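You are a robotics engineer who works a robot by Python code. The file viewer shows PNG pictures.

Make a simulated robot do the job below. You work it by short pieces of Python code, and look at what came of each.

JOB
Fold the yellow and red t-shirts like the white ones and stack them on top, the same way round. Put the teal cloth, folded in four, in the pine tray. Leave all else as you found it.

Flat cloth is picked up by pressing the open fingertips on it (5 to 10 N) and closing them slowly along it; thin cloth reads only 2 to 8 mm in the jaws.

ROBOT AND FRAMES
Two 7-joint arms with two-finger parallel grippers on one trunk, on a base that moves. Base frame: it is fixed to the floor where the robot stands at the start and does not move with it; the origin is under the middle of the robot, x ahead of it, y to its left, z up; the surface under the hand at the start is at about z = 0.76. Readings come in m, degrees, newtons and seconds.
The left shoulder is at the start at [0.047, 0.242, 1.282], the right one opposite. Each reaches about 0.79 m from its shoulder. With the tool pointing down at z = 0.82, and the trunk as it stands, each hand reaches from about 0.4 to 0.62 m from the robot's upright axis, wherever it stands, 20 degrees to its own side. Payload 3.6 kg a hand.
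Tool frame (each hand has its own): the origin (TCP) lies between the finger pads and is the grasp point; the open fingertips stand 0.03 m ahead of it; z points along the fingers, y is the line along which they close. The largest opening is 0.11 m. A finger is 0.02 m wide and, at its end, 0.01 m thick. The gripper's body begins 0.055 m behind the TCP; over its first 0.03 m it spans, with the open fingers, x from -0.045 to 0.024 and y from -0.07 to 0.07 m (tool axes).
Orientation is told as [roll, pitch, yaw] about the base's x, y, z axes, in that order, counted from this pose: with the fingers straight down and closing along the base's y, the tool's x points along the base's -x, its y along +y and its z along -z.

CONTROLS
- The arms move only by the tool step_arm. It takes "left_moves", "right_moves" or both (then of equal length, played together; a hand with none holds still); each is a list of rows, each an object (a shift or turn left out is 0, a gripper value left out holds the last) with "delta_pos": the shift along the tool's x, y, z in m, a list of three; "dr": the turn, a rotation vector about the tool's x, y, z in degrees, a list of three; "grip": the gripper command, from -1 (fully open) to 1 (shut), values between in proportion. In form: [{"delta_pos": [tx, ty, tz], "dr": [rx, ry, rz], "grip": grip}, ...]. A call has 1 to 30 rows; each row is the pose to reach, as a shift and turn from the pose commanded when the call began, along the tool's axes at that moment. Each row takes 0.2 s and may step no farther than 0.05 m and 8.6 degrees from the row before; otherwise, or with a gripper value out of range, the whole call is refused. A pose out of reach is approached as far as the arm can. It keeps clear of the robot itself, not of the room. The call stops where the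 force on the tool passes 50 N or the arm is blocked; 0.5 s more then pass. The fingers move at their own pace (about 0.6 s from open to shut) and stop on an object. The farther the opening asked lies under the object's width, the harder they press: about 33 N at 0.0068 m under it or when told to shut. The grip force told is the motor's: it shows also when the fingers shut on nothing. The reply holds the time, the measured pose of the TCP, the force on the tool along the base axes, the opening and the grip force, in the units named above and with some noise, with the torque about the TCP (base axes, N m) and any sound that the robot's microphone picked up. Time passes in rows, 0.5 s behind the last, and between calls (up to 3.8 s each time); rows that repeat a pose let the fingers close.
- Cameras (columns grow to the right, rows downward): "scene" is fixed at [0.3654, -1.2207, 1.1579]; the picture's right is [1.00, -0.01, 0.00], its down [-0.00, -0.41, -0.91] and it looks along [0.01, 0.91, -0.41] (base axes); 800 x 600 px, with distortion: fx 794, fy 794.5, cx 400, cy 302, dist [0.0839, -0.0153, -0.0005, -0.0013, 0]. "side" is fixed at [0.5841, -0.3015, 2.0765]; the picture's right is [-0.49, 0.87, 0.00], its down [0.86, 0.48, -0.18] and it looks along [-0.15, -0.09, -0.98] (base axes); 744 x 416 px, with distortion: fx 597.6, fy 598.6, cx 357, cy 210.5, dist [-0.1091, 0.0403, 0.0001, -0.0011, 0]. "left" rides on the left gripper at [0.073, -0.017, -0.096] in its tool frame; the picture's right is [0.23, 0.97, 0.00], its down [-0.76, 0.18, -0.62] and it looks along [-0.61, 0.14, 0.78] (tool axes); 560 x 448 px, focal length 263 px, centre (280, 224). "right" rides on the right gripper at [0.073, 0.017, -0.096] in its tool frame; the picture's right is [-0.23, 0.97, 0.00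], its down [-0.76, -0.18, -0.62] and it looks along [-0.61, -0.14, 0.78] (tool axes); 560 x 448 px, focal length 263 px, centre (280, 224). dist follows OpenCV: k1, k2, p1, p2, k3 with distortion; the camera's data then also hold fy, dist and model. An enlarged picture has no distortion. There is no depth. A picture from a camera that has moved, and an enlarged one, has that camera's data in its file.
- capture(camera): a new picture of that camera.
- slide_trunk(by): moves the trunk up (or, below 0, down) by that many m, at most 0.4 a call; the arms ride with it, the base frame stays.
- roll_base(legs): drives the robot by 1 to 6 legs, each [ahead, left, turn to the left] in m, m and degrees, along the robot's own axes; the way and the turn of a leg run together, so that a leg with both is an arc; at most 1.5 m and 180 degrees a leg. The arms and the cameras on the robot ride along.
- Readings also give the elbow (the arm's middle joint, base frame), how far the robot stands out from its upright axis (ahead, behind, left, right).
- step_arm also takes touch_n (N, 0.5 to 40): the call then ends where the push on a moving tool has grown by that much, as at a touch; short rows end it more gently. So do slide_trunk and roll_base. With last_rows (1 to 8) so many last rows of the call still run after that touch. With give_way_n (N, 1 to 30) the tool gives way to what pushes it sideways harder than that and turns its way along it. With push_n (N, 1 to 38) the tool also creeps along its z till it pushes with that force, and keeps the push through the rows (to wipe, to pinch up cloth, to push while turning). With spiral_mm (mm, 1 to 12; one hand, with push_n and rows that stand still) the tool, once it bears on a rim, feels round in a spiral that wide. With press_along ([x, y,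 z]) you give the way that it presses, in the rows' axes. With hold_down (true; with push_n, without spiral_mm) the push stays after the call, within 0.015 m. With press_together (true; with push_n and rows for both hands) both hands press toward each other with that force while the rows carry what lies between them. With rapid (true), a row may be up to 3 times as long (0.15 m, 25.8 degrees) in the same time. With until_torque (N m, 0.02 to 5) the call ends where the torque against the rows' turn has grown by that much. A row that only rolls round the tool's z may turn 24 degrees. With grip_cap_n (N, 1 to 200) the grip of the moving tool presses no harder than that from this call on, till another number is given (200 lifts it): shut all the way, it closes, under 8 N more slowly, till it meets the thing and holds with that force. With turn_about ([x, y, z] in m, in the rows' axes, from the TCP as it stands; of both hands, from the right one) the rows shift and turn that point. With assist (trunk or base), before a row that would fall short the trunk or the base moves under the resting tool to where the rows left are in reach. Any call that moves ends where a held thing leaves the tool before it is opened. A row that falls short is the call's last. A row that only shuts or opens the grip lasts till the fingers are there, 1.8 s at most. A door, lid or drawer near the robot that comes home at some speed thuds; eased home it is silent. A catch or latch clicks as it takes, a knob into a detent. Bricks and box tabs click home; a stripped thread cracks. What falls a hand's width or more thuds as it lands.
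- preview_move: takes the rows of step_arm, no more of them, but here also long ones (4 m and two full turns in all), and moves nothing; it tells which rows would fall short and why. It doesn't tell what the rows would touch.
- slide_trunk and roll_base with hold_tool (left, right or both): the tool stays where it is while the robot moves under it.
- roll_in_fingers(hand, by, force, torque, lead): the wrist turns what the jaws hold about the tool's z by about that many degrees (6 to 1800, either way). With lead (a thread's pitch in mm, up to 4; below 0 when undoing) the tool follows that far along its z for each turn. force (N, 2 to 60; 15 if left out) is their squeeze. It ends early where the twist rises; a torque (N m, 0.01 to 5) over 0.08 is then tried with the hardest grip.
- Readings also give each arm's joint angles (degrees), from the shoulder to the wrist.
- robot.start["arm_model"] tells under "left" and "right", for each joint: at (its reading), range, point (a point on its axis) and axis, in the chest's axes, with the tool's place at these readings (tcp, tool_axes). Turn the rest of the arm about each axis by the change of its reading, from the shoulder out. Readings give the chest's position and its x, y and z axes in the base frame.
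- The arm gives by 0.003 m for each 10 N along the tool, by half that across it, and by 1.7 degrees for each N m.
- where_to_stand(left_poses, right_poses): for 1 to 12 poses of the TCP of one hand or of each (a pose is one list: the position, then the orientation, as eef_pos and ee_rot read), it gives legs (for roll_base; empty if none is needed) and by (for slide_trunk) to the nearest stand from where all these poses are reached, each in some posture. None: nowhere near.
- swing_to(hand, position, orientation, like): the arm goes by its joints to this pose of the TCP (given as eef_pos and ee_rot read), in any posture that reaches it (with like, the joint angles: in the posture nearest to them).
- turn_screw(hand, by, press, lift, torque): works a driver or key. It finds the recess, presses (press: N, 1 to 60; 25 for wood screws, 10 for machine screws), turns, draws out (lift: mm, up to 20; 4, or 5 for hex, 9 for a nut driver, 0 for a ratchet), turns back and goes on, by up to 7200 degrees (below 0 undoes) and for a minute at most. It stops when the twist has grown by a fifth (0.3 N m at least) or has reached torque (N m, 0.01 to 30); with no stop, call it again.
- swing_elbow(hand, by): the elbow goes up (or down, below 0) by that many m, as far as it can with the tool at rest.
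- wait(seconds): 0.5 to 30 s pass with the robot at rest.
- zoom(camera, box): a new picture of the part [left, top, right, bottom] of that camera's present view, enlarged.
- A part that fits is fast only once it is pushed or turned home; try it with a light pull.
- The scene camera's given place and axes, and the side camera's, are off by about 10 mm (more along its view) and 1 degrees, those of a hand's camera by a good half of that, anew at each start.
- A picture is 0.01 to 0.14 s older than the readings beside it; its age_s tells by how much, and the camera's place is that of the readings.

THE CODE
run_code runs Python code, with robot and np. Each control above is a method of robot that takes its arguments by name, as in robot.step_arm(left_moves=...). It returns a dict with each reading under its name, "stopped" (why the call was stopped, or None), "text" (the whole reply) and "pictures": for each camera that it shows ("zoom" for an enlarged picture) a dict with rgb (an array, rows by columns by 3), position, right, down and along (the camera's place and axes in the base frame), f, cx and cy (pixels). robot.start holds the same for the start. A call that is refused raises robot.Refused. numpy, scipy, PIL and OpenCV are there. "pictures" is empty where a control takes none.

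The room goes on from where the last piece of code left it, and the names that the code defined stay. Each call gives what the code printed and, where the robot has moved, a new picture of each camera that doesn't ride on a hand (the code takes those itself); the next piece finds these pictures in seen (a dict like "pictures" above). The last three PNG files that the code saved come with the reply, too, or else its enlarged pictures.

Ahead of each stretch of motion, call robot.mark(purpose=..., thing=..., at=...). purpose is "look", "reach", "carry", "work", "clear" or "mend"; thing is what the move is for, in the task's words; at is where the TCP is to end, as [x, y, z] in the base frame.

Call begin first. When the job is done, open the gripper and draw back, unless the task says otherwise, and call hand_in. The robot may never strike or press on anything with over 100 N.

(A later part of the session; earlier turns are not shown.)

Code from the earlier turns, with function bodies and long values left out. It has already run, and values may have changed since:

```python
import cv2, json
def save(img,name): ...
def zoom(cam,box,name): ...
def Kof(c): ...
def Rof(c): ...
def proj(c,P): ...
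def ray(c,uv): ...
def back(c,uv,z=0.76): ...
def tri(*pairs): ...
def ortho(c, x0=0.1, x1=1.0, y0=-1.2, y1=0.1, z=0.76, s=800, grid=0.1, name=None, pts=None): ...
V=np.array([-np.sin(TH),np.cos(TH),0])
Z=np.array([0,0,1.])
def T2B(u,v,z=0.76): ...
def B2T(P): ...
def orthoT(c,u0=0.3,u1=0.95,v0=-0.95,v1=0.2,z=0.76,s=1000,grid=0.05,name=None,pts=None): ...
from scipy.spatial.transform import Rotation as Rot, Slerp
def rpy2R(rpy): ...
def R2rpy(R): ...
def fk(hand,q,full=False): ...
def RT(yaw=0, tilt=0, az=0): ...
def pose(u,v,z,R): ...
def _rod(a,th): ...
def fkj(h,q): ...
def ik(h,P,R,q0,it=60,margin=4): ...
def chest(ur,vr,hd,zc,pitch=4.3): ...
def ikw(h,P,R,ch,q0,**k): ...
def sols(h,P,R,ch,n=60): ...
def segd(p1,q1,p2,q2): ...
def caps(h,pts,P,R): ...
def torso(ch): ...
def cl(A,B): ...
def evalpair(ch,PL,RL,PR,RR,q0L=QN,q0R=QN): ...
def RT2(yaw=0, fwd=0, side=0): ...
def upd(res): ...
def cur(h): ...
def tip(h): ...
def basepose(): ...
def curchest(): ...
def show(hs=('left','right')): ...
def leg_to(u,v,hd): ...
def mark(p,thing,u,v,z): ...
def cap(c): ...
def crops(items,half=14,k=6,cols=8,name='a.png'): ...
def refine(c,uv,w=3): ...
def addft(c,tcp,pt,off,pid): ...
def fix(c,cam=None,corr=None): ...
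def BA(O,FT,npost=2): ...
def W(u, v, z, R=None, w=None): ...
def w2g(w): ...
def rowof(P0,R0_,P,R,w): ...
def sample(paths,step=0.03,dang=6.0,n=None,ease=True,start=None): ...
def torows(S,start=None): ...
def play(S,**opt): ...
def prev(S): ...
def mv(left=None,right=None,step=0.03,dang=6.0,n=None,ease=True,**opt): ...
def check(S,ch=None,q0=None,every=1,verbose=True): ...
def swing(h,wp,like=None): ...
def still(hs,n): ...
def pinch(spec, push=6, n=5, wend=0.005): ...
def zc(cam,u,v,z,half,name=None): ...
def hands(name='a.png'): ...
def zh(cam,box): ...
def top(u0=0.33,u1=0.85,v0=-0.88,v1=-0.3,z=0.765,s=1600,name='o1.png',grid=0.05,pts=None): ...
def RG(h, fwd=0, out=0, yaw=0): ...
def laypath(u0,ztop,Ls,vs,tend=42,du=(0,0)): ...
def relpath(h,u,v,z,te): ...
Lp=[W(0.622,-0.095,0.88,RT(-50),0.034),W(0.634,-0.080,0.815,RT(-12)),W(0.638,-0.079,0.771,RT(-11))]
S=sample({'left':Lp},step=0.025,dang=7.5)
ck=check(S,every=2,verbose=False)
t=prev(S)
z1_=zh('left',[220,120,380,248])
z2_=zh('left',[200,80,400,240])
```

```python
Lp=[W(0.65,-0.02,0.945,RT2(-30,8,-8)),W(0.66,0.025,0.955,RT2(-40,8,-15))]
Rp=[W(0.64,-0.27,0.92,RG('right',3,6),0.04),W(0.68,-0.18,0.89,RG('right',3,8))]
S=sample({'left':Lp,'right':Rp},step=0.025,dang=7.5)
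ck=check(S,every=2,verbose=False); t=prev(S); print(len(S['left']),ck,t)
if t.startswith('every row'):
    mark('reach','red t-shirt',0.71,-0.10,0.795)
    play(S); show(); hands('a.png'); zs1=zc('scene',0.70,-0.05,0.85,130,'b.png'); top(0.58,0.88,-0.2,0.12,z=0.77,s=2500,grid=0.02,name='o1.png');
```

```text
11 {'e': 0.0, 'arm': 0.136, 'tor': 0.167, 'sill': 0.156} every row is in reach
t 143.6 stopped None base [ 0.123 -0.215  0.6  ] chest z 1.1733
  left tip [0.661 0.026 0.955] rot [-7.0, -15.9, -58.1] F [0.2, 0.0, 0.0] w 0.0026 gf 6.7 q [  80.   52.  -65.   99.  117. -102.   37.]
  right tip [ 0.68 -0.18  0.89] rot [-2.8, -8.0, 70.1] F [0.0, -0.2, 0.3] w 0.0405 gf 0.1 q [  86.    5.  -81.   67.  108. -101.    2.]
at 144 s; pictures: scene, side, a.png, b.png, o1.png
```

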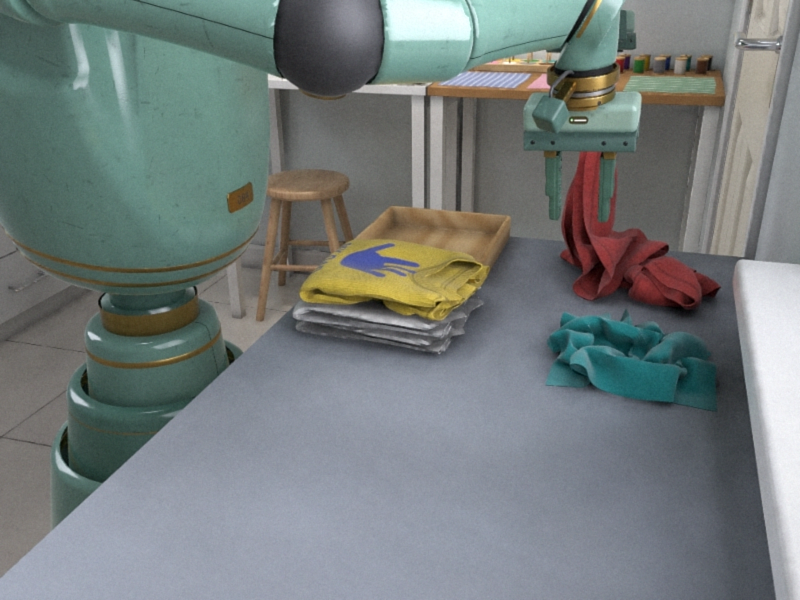

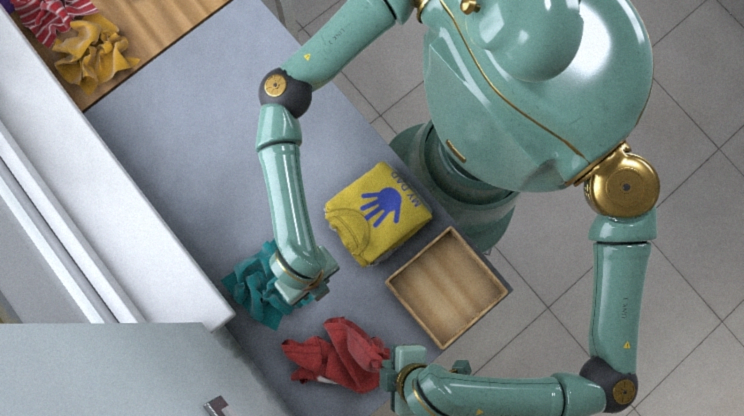

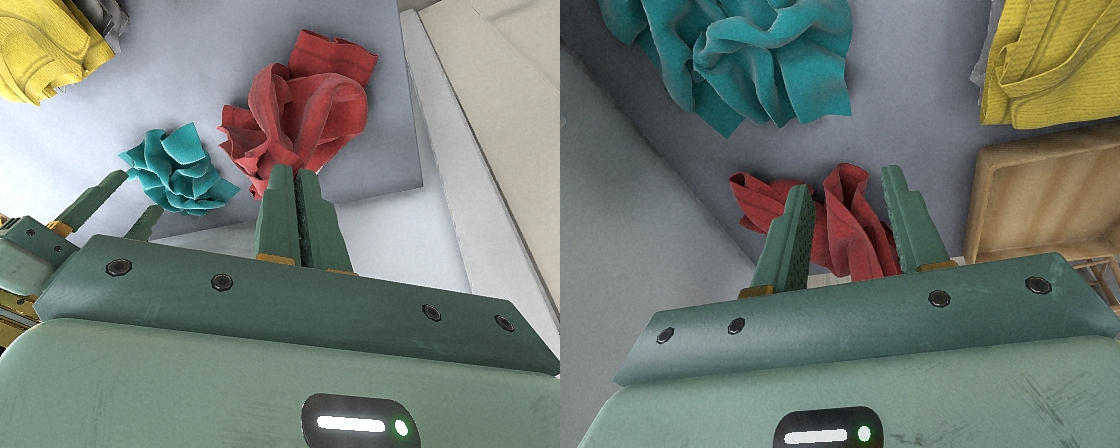

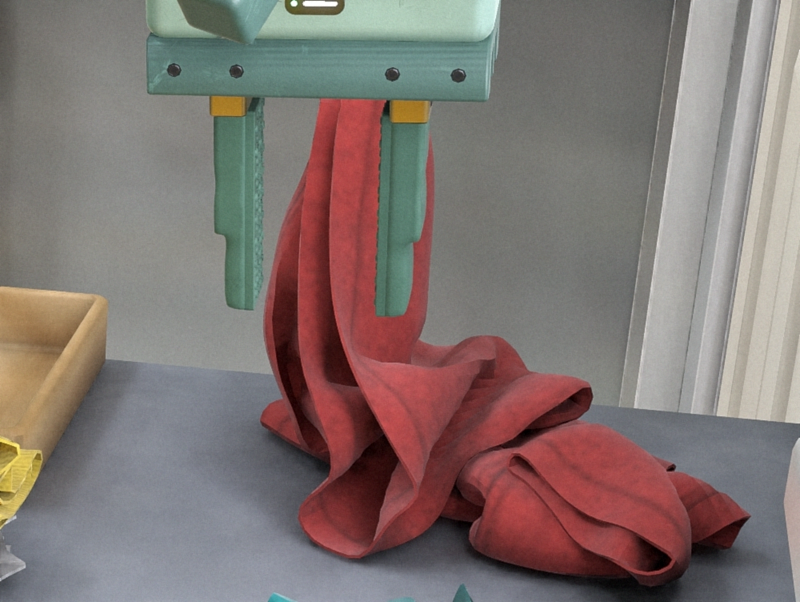

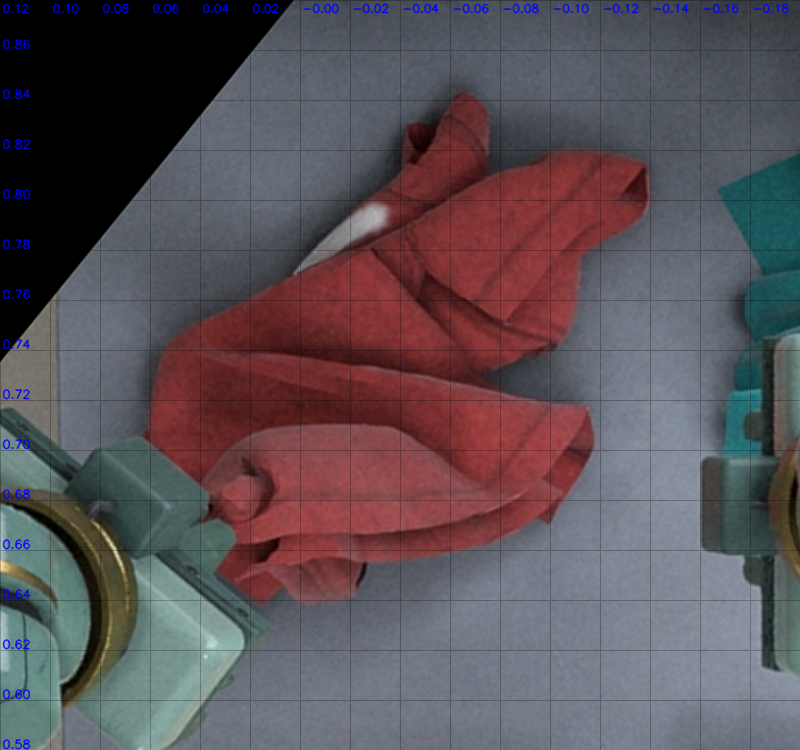

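```python
zr=zh('right',[225,150,345,246]); zl=zh('left',[205,40,385,184]); save(np.hstack([zr['rgb'],zl['rgb']]),'a.png')
zs2=zc('scene',0.69,-0.10,0.79,45,'b.png')
zs3=zc('side',0.69,-0.04,0.82,62,'c.png')
```

```text
at 144 s; pictures: a.png, b.png, c.png
```

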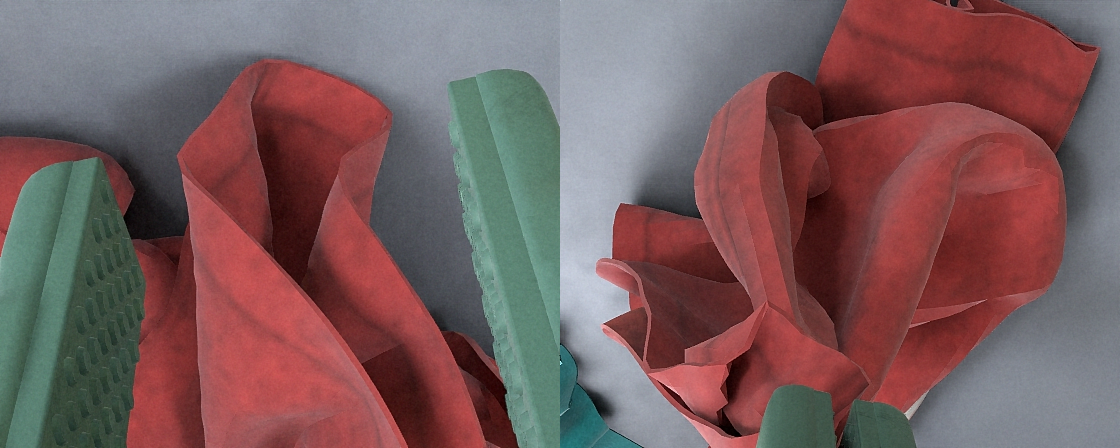

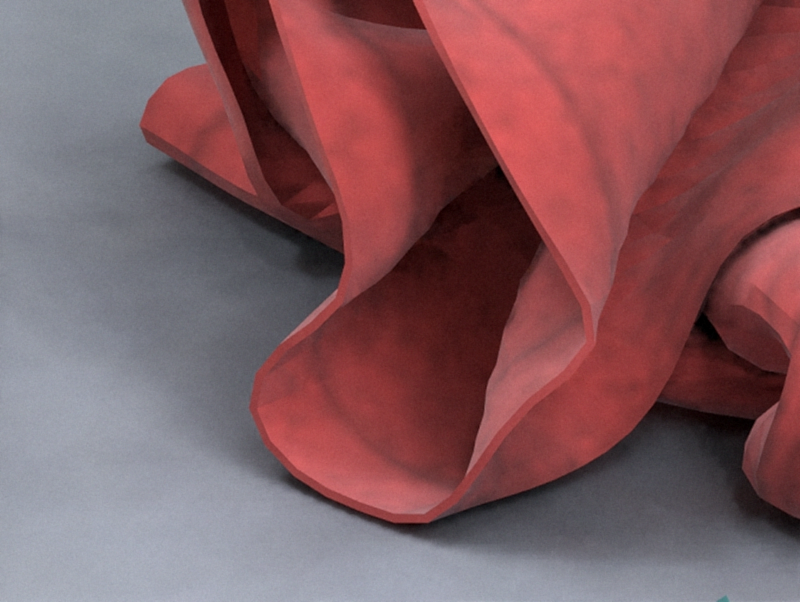

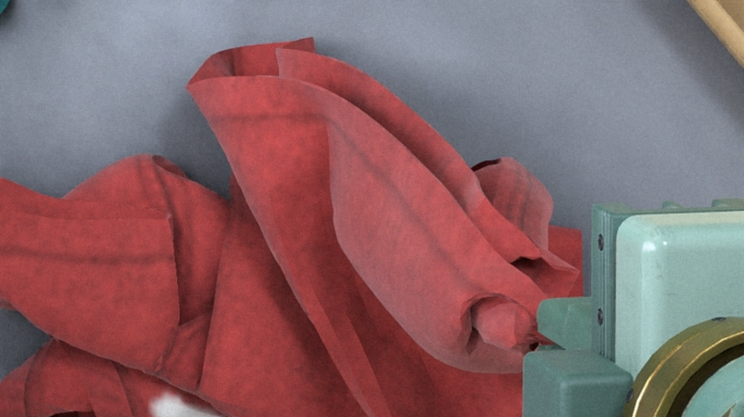

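```python
Lp=[W(0.70,0.0,1.08,RT2(-40,25,-12)),W(0.70,-0.02,1.22,RT2(-30,42,-8)),W(0.66,-0.05,1.34,RT2(-20,55,-5))]
Rp=[W(0.62,-0.30,0.93,RG('right',3,6)),W(0.56,-0.40,0.95,RG('right',3,6)),W(0.53,-0.46,0.96,RG('right',3,6))]
S=sample({'left':Lp,'right':Rp},step=0.025,dang=6)
ck=check(S,every=2,verbose=False); t=prev(S); print(len(S['left']),ck,t)
if t.startswith('every row'):
    mark('carry','red t-shirt',0.66,-0.05,1.35)
    play(S); show(); hands('a.png'); zs1=zc('scene',0.68,-0.05,1.0,260,'b.png')
```

```text
21 {'e': 0.0, 'arm': 0.14, 'tor': 0.169, 'sill': 0.156} every row is in reach
t 148.9 stopped None base [ 0.123 -0.215  0.6  ] chest z 1.1735
  left tip [ 0.659 -0.051  1.339] rot [19.3, -52.8, -47.4] F [-0.1, 0.3, -0.2] w 0.0026 gf 6.8 q [ 127.   37.  -66.  105.  115. -123.   88.]
  right tip [ 0.53 -0.46  0.96] rot [-3.1, -6.0, 70.0] F [0.1, 0.1, 0.1] w 0.0405 gf 0.0 q [  91.   65.  -79.  127.  124. -107.    6.]
at 150 s; pictures: scene, side, a.png, b.png
```

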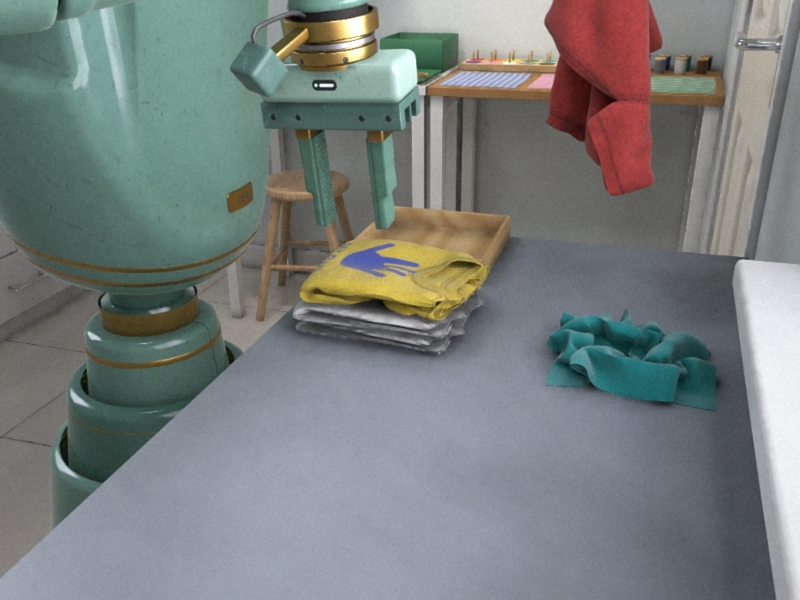

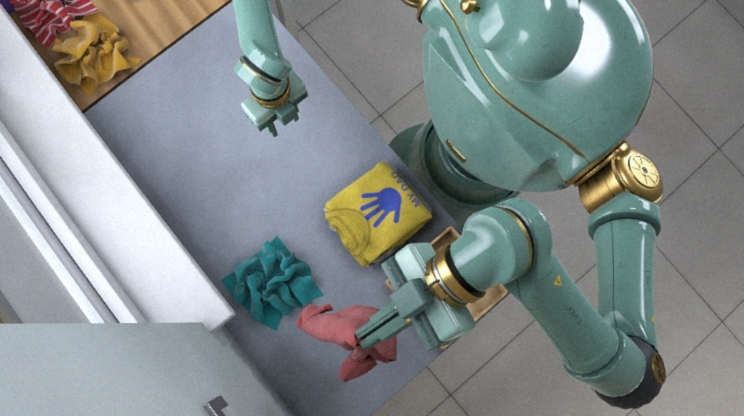

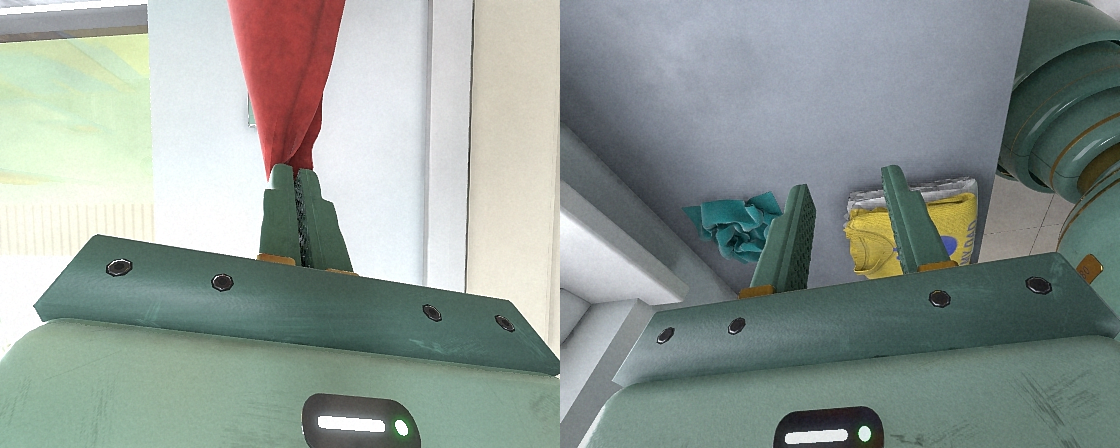

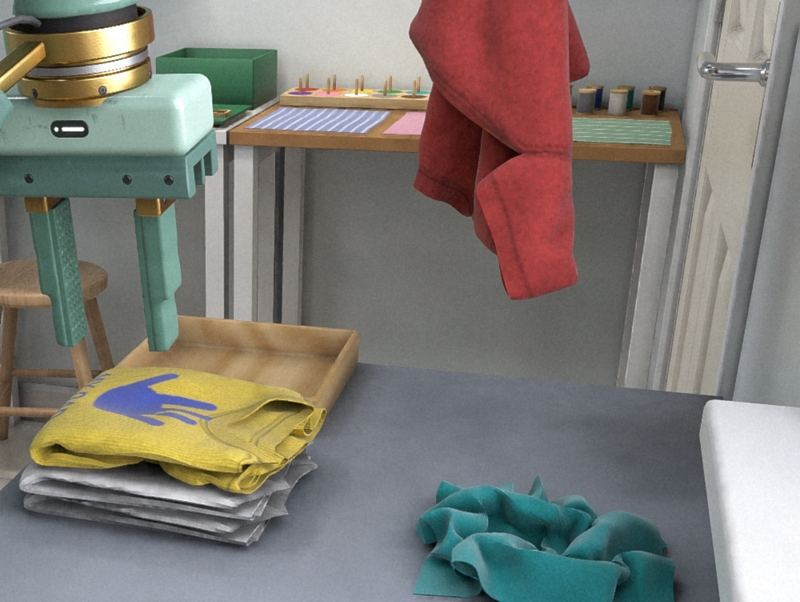

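```python
mark('carry','red t-shirt',0.64,-0.58,1.3)
upd(robot.roll_base(legs=[leg_to(0.10,-0.60,0)])); show()
hands('a.png'); zs1=zc('scene',0.64,-0.44,0.98,260,'b.png'); zs2=zc('side',0.64,-0.44,1.05,110,'c.png')
```

```text
t 153.4 stopped None base [ 0.096 -0.602 -0.6  ] chest z 1.1736
  left tip [ 0.635 -0.447  1.339] rot [19.3, -52.8, -48.1] F [-0.6, 0.2, -0.5] w 0.0026 gf 6.5 q [ 127.   37.  -66.  105.  115. -123.   88.]
  right tip [ 0.501 -0.854  0.96 ] rot [-3.0, -6.0, 69.3] F [-0.1, 0.0, 0.3] w 0.0405 gf 0.1 q [  91.   65.  -79.  127.  124. -107.    6.]
at 156 s; pictures: scene, side, a.png, b.png, c.png
```

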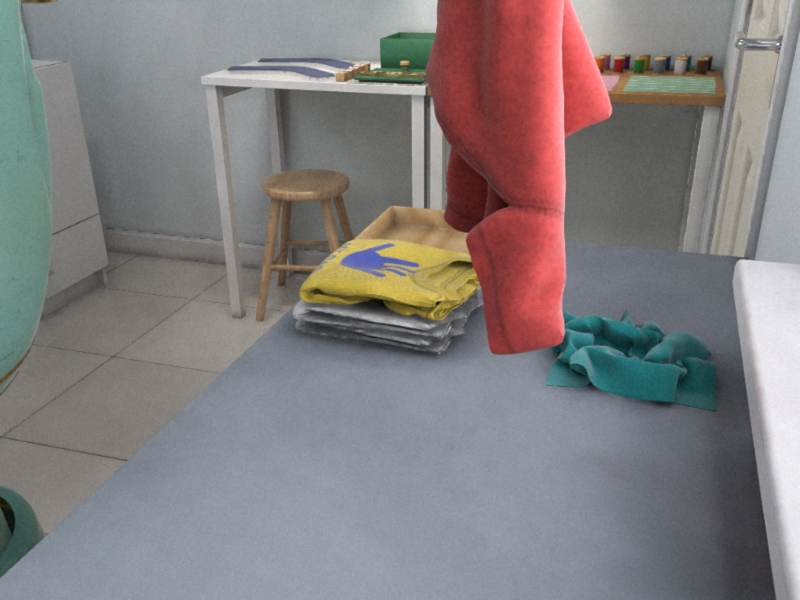

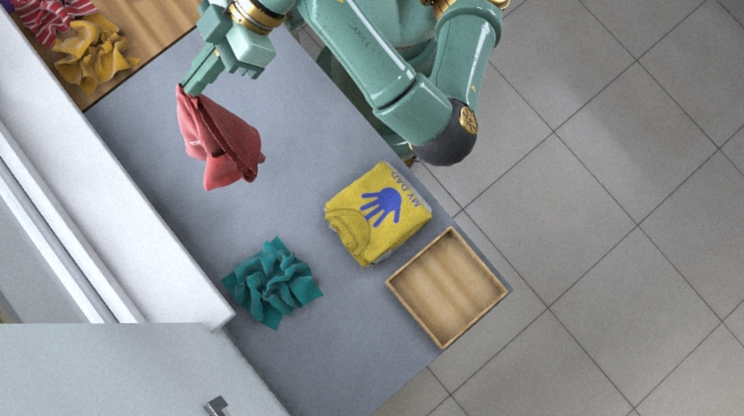

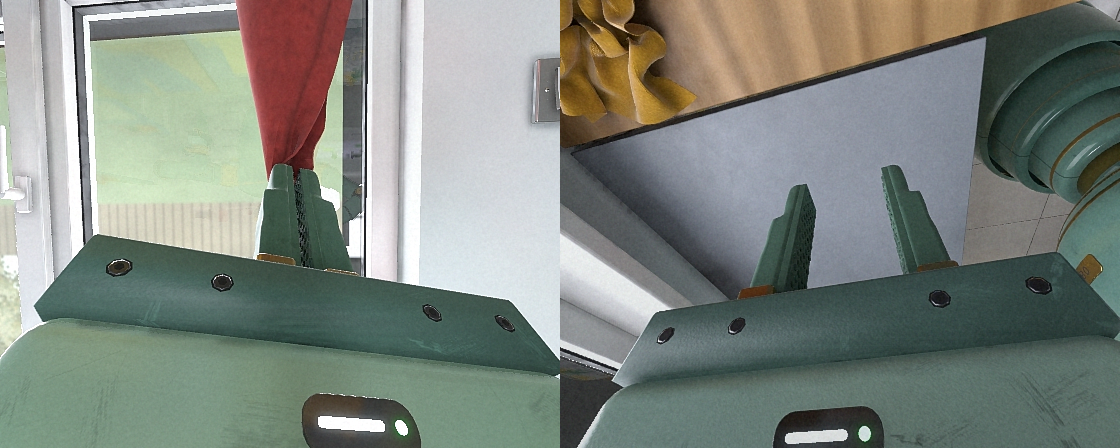

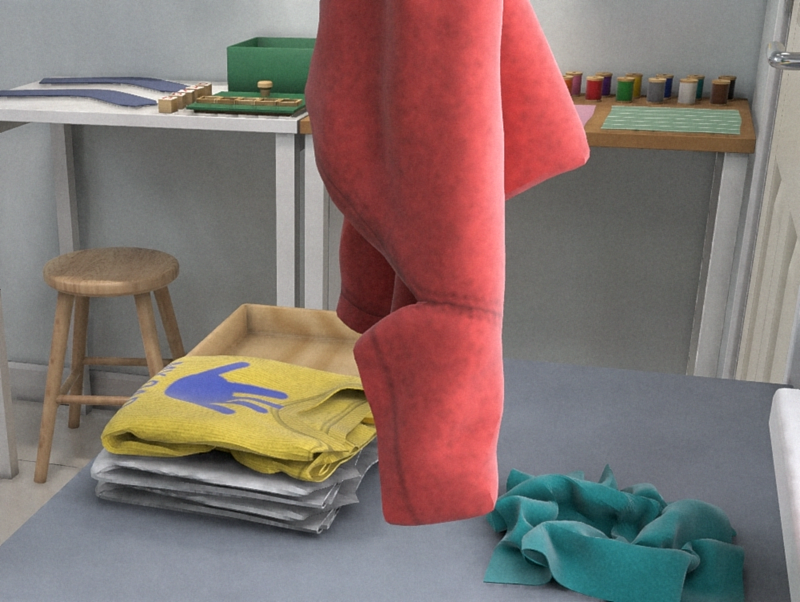

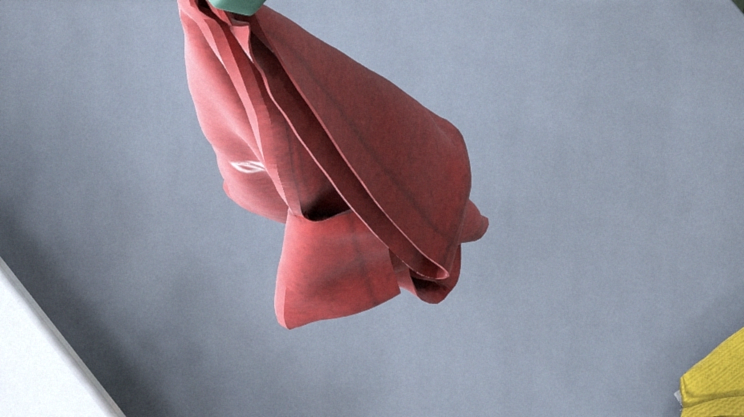

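```python
A_,B_=fix(zs1),fix(zs2)
for n,pa,pb in [('B cuff',(337,312),(488,222)),('hem end far',(588,157),(286,328)),('B2',(360,333),(465,240)),('B3',(337,312),(432,302))]:
    P,e=tri((A_,pa),(B_,pb)); print(n,B2T(P),e)
# epipolar lines of A tip in the side zoom
im=zs2['rgb'].copy()
for uv,col in (((385,522),(0,255,0)),((495,512),(0,0,255)),((337,312),(255,255,0)),((355,345),(255,0,255))):
    d=ray(A_,uv)[0]
    for v in np.arange(-0.6,-0.3,0.02):
        t_=(v-B2T(A_['position'])[1])/(d@V); P=A_['position']+d*t_; q=proj(B_,P)[0]
        cv2.circle(im,(int(q[0]),int(q[1])),3,col,-1)
        if abs(v*10-round(v*10))<1e-6: cv2.putText(im,'%.2f %.2f %.2f'%tuple(B2T(P)),(int(q[0])+4,int(q[1])),0,0.4,col,1)
save(im,'a.png')
```

```text
B cuff [ 0.597 -0.423  0.964] [array([-7.7, -1.1]), array([-4.4,  5.6])]
hem end far [ 0.719 -0.419  1.051] [array([-6.2, -0. ]), array([-4.2,  3.5])]
B2 [ 0.612 -0.427  0.955] [array([-4.9, -0.7]), array([-2.9,  3.5])]
B3 [ 0.624 -0.414  0.961] [array([45.4,  4. ]), array([ 25.5, -33.1])]
at 156 s; pictures: a.png
```

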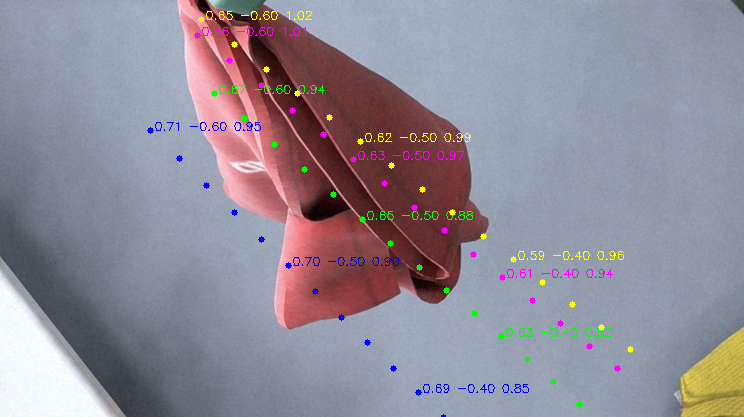

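```python
def RD(az,el,roll=0):
    # fingers toward table azimuth az, elevation el (negative = down); roll 0: closing level, camera under/behind
    R=RT(az,90+el,az)
    return R@Rot.from_euler('z',roll,degrees=True).as_matrix()
Pc,Rc_=cur('left')
Rl=Rot.from_rotvec(Z*np.radians(45)).as_matrix()@Rot.from_rotvec(V*np.radians(10)).as_matrix()@Rc_
Lp=[W(0.63,-0.49,1.335,Slerp([0,1],Rot.from_matrix([Rc_,Rl]))(0.5).as_matrix()),W(0.625,-0.53,1.33,Rl)]
Rp=[W(0.50,-0.76,0.95,RD(70,-55),0.06),W(0.505,-0.665,0.945,RD(50,-15))]
S=sample({'left':Lp,'right':Rp},step=0.025,dang=6)
ck=check(S,every=3,verbose=True); t=prev(S); print(len(S['left']),ck,t)
```

```text
0 eL 0.000 eR 0.000 arm 0.364 tor 0.174 sill 0.322 [ 128.   36.  -67.  105.  115. -123.   89.] [  91.   65.  -79.  127.  123. -106.    6.]
3 eL 0.000 eR 0.000 arm 0.353 tor 0.161 sill 0.322 [ 133.   31.  -74.  101.  119. -128.  101.] [ 86.  66. -76. 129. 118. -93.   8.]
6 eL 0.000 eR 0.000 arm 0.341 tor 0.146 sill 0.322 [ 140.   23.  -84.   94.  127. -132.  116.] [ 77.  68. -73. 133. 106. -73.  10.]
9 eL 0.000 eR 0.000 arm 0.332 tor 0.130 sill 0.331 [ 145.   15.  -91.   86.  134. -135.  124.] [ 66.  69. -71. 139.  81. -51.  18.]
12 eL 0.000 eR 0.007 arm 0.335 tor 0.114 sill 0.332 [ 149.    7.  -98.   76.  142. -137.  131.] [ 47.  65. -64. 140.  44. -35.  35.]
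15 eL 0.000 eR 0.002 arm 0.346 tor 0.100 sill 0.331 [ 151.    2. -103.   69.  148. -139.  134.] [ 27.  56. -54. 140.  16. -33.  48.]
16 eL 0.000 eR 0.001 arm 0.347 tor 0.100 sill 0.331 [ 151.    1. -103.   68.  149. -139.  134.] [ 25.  55. -53. 140.  15. -33.  48.]
17 {'e': 0.007, 'arm': 0.332, 'tor': 0.1, 'sill': 0.322} every row is in reach
at 158 s; pictures: scene, side
```

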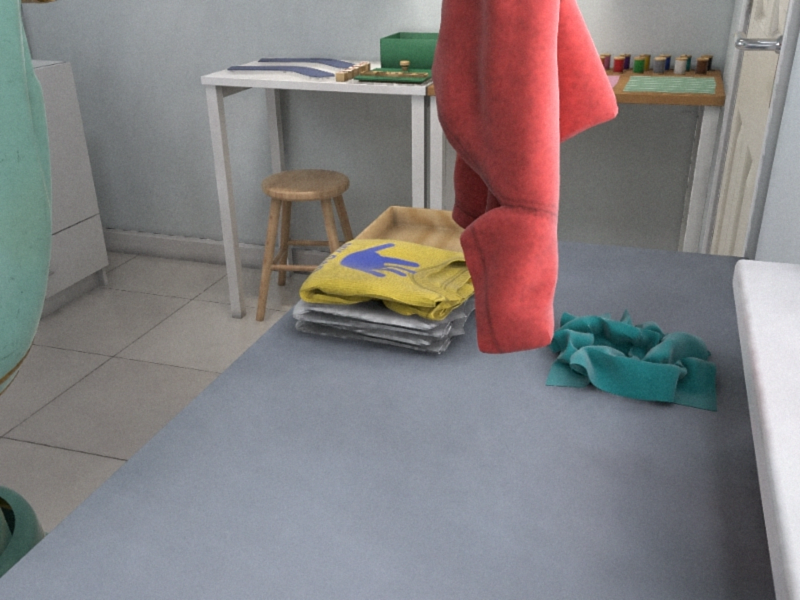

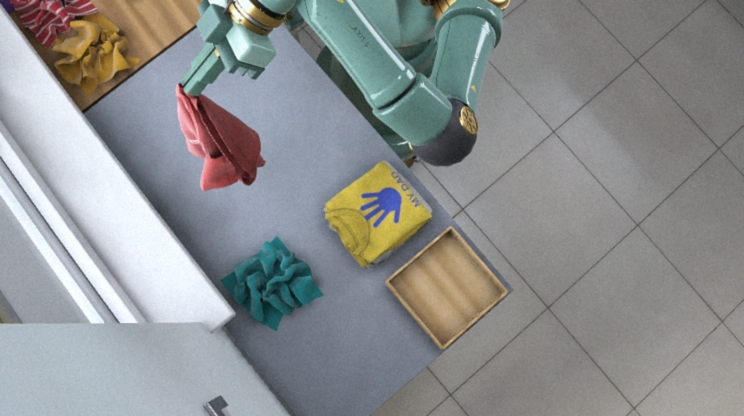

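```python
Rl=Rot.from_rotvec(Z*np.radians(42)).as_matrix()@Rot.from_rotvec(V*np.radians(4)).as_matrix()@Rc_
Lp=[W(0.645,-0.485,1.335,Slerp([0,1],Rot.from_matrix([Rc_,Rl]))(0.5).as_matrix()),W(0.655,-0.52,1.33,Rl)]
Rp=[W(0.52,-0.75,0.95,RD(70,-55),0.06),W(0.535,-0.65,0.945,RD(50,-15))]
S=sample({'left':Lp,'right':Rp},step=0.022,dang=5)
t=prev(S); print(len(S['left']),t)
if t.startswith('every row'):
    mark('reach','red t-shirt',0.61,-0.55,0.95)
    play(S); show()
    hands('a.png'); zs1=zc('scene',0.64,-0.54,0.98,260,'b.png'); zs2=zc('side',0.64,-0.52,1.0,110,'c.png')
```

```text
20 every row is in reach
t 162.4 stopped None base [ 0.096 -0.601 -0.6  ] chest z 1.1737
  left tip [ 0.655 -0.519  1.33 ] rot [16.4, -49.4, -3.8] F [0.1, 0.2, -0.7] w 0.0023 gf 5.3 q [ 147.    3. -101.   70.  136. -137.  130.]
  right tip [ 0.536 -0.649  0.945] rot [-0.5, -75.1, 30.1] F [-0.3, -0.1, 0.3] w 0.0575 gf 0.1 q [ 30.  50. -53. 135.  21. -35.  43.]
at 163 s; pictures: scene, side, a.png, b.png, c.png
```

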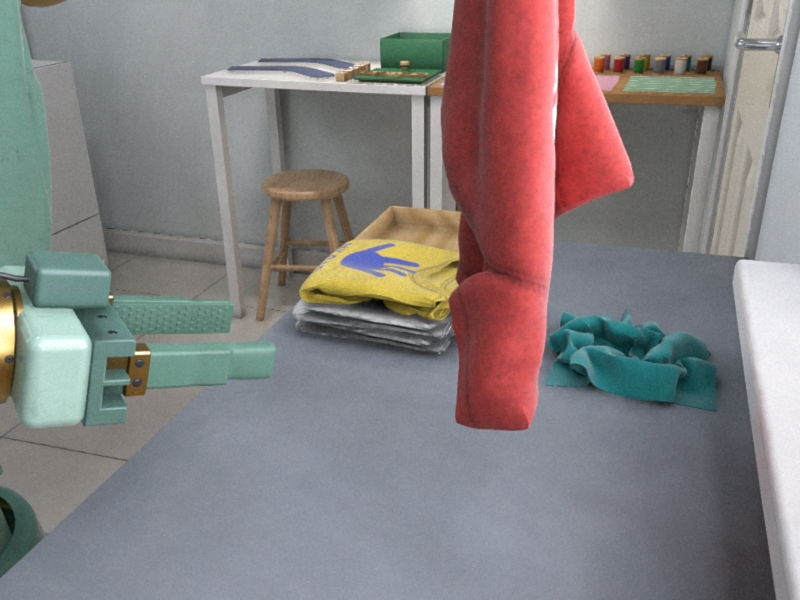

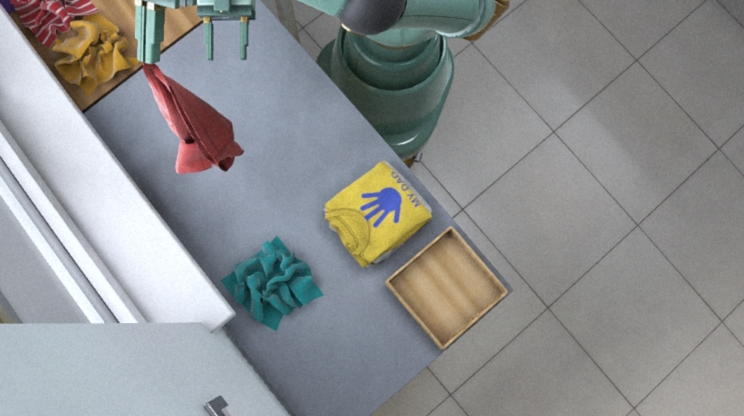

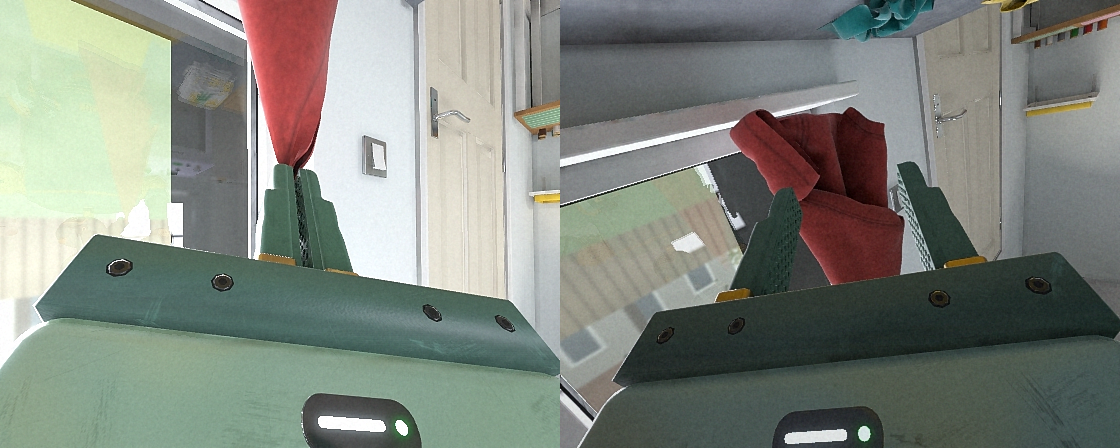

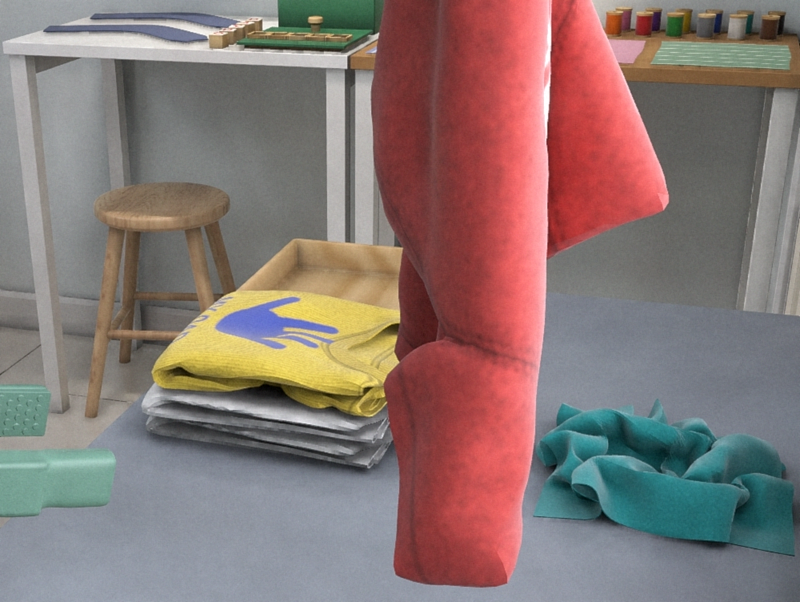

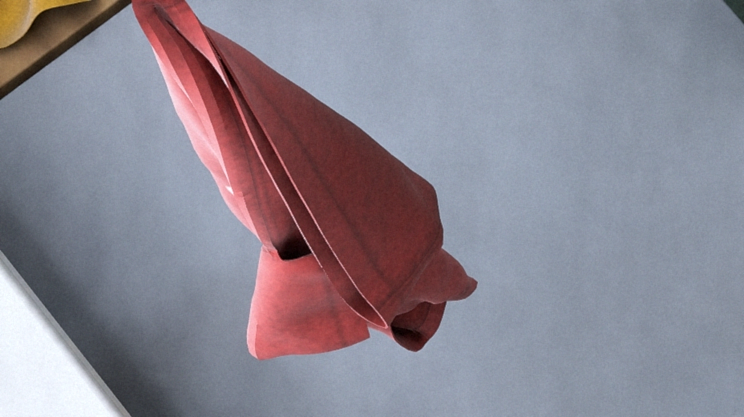

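```python
zr=zh('right',[150,85,370,261]); zs1=zc('scene',0.64,-0.54,0.98,260); zs2=zc('side',0.64,-0.52,1.0,110)
def upright(c,center,f=1500,size=(800,800)):
    # re-render a picture as from a level camera at the same place, aimed at center
    p=np.asarray(c['position']); a=center-p; a/=np.linalg.norm(a); r_=np.cross(a,Z); r_/=np.linalg.norm(r_); d=np.cross(a,r_)
    o=dict(position=p,right=r_,down=d,along=a,f=f,cx=size[0]/2,cy=size[1]/2)
    H=Kof(c)@Rof(c)@Rof(o).T@np.linalg.inv(Kof(o))
    o['rgb']=cv2.warpPerspective(np.ascontiguousarray(c['rgb']),H,size,flags=cv2.INTER_CUBIC|cv2.WARP_INVERSE_MAP); return o
ur_=upright(fix(zr),T2B(0.65,-0.53,0.97),f=1100)
save(np.clip(ur_['rgb'].astype(float)*1.5,0,255),'a.png')
```

```text
at 163 s; pictures: a.png
```

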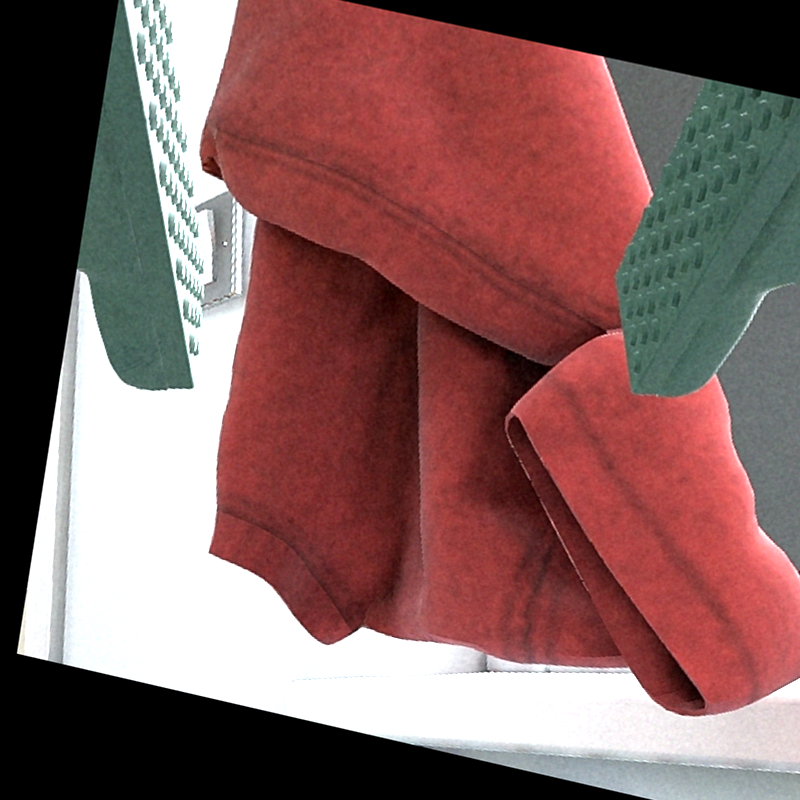

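```python
A_,B_=fix(zs1),fix(zs2)
save(zs1['rgb'],'b.png'); save(zs2['rgb'],'c.png')
def epi(cA,uvs,cB,rng_,name):
    im=np.ascontiguousarray(cB['rgb']).copy()
    for k,uv in enumerate(uvs):
        col=[(0,255,0),(0,0,255),(255,255,0),(255,0,255),(0,255,255),(255,255,255),(0,0,0)][k%7]; d=ray(cA,uv)[0]
        for j,t_ in enumerate(rng_):
            P=cA['position']+d*t_; q=proj(cB,P)[0]
            if abs(q).max()>3000: continue
            cv2.circle(im,(int(q[0]),int(q[1])),2,col,-1)
            if j%4==0: cv2.putText(im,'%.2f %.2f %.2f'%tuple(B2T(P)),(int(q[0])+4,int(q[1])),0,0.35,col,1)
    save(im,name)
epi(ur_,[(205,160),(211,551),(610,330),(510,415)],B_,np.arange(0.2,0.42,0.01),'a.png')
epi(ur_,[(205,160),(211,551),(610,330),(510,415)],A_,np.arange(0.2,0.42,0.01),'b.png')
```

```text
at 163 s; pictures: c.png, a.png, b.png
```

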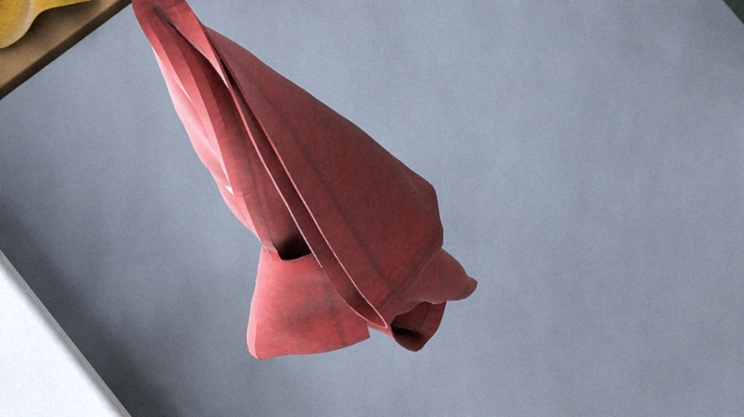

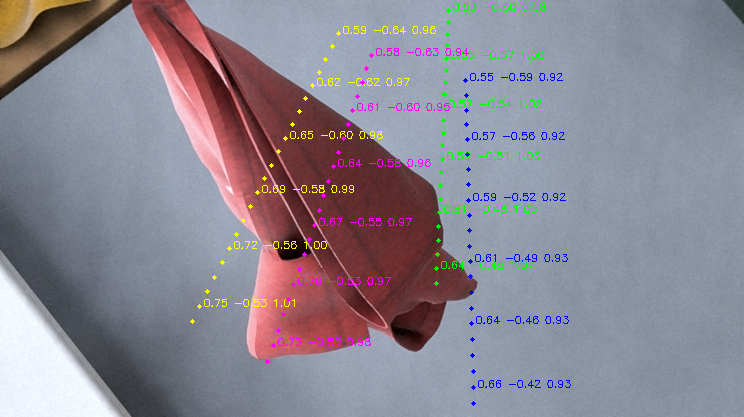

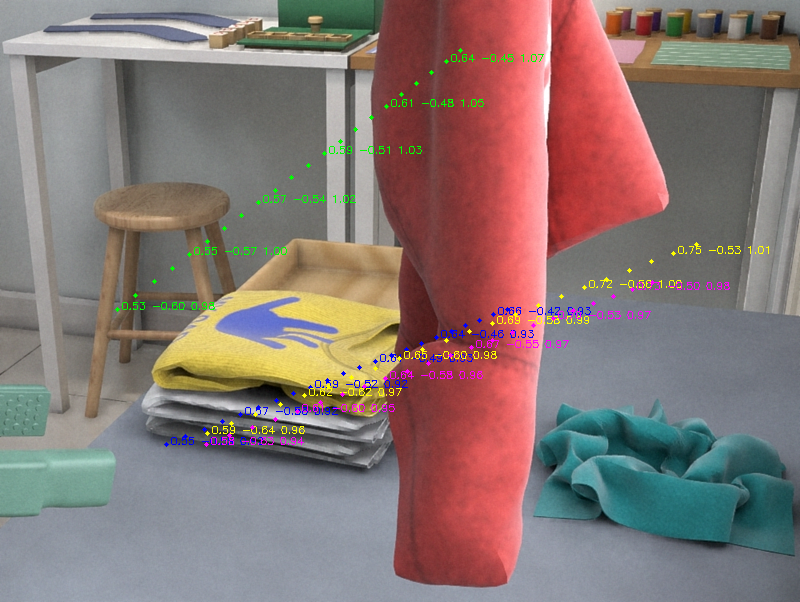

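```python
Lp=[W(0.63,-0.42,1.30,RD(5,-38)),W(0.605,-0.345,1.245,RD(-15,-40)),W(0.60,-0.39,1.195,RD(-20,-42)),W(0.595,-0.52,1.135,RD(-30,-45)),W(0.58,-0.66,1.02,RD(-45,-48)),W(0.555,-0.79,0.90,RD(-60,-48))]
Rp=[W(0.52,-0.76,0.96,RD(60,-45)),W(0.51,-0.86,0.97,RD(60,-70)),W(0.50,-0.92,0.98,RT(55)),W(0.50,-0.97,0.99,RT(55)),W(0.50,-0.99,1.0,RT(55)),W(0.50,-1.0,1.0,RT(55))]
S=sample({'left':Lp,'right':Rp},step=0.03,dang=7)
ck=check(S,every=4,verbose=True); t=prev(S); print(len(S['left']),ck,t)
```

```text
0 eL 0.000 eR 0.000 arm 0.330 tor 0.123 sill 0.301 [ 147.    4. -100.   71.  136. -137.  129.] [ 31.  50. -54. 135.  22. -35.  43.]
4 eL 0.000 eR 0.000 arm 0.334 tor 0.133 sill 0.308 [ 144.   18.  -93.   89.  128. -131.  126.] [ 47.  62. -62. 138.  45. -39.  38.]
8 eL 0.000 eR 0.000 arm 0.364 tor 0.157 sill 0.322 [ 130.   47.  -75.  113.  116. -117.  103.] [ 73.  74. -69. 135.  99. -62.  16.]
12 eL 0.000 eR 0.000 arm 0.364 tor 0.191 sill 0.331 [ 113.   65.  -64.  123.  114. -100.   74.] [  87.   73.  -72.  127.  124. -103.   27.]
16 eL 0.000 eR 0.000 arm 0.364 tor 0.146 sill 0.333 [108.  55. -68. 128. 105. -96.  80.] [  93.   74.  -76.  121.  134. -121.   33.]
20 eL 0.000 eR 0.000 arm 0.330 tor 0.117 sill 0.333 [103.  38. -74. 126.  95. -93.  84.] [  93.   77.  -75.  119.  135. -122.   28.]
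24 eL 0.000 eR 0.000 arm 0.252 tor 0.102 sill 0.293 [ 93.  24. -79. 119.  81. -87.  79.] [  94.   78.  -75.  117.  137. -124.   27.]
28 eL 0.000 eR 0.000 arm 0.194 tor 0.111 sill 0.272 [ 83.  12. -84. 108.  69. -78.  68.] [  94.   79.  -75.  117.  137. -124.   25.]
32 eL 0.000 eR 0.000 arm 0.175 tor 0.120 sill 0.266 [ 78.   4. -87.  98.  63. -70.  59.] [  94.   79.  -74.  116.  137. -124.   25.]
34 eL 0.000 eR 0.000 arm 0.174 tor 0.121 sill 0.264 [ 77.   3. -87.  96.  63. -69.  58.] [  94.   79.  -74.  116.  137. -124.   25.]
35 {'e': 0.0, 'arm': 0.174, 'tor': 0.102, 'sill': 0.264} every row is in reach
at 163 s; pictures: scene, side
```

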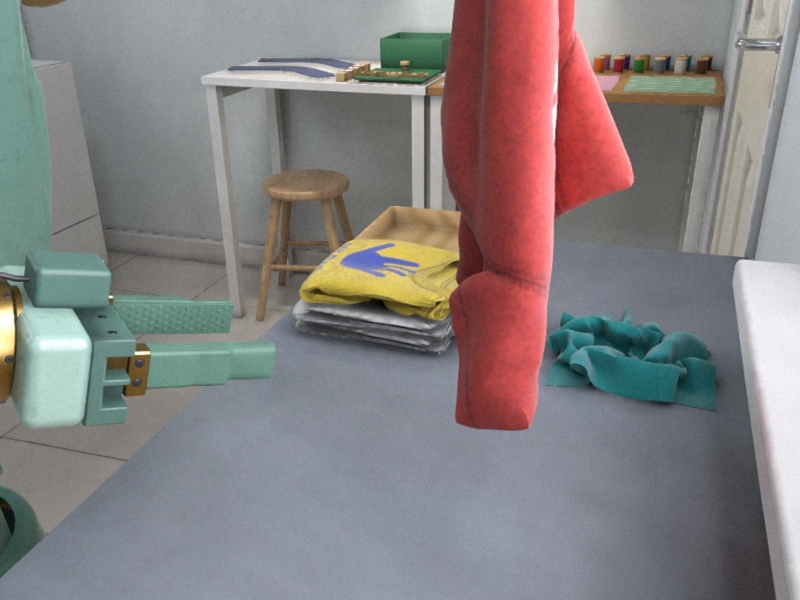

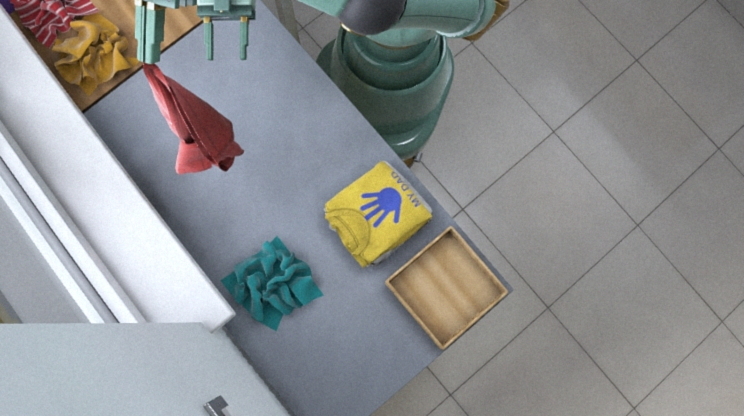

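```python
Lp=[W(0.635,-0.44,1.295,RD(8,-38)),W(0.61,-0.375,1.24,RD(-8,-40)),W(0.60,-0.41,1.195,RD(-15,-42)),W(0.595,-0.53,1.135,RD(-28,-45)),W(0.58,-0.67,1.02,RD(-45,-48)),W(0.555,-0.80,0.90,RD(-60,-48))]
Rp=[W(0.52,-0.75,0.96,RD(60,-40)),W(0.51,-0.84,0.97,RD(60,-65)),W(0.50,-0.89,0.98,RD(57,-80)),W(0.50,-0.95,0.99,RT(55)),W(0.50,-0.98,1.0,RT(55)),W(0.50,-1.0,1.0,RT(55))]
S=sample({'left':Lp,'right':Rp},step=0.03,dang=6.5); print(len(S['left']))
mark('carry','red t-shirt',0.555,-0.80,0.92)
play(S); show(); hands('a.png'); zs1=zc('scene',0.6,-0.55,0.8,300,'b.png'); top(0.4,0.85,-0.9,-0.3,z=0.77);
```

```text
33
t 171.2 stopped None base [ 0.096 -0.601 -0.6  ] chest z 1.1737
  left tip [ 0.553 -0.801  0.901] rot [-0.2, -42.3, -80.3] F [0.0, -0.2, 0.1] w 0.0022 gf 6.1 q [ 77.   2. -87.  95.  62. -69.  58.]
  right tip [ 0.5 -1.   1. ] rot [0.0, 0.3, 34.8] F [0.1, 0.0, 0.4] w 0.0575 gf 0.1 q [  92.   79.  -73.  116.  137. -125.   26.]
at 171 s; pictures: scene, side, a.png, b.png, o1.png
```

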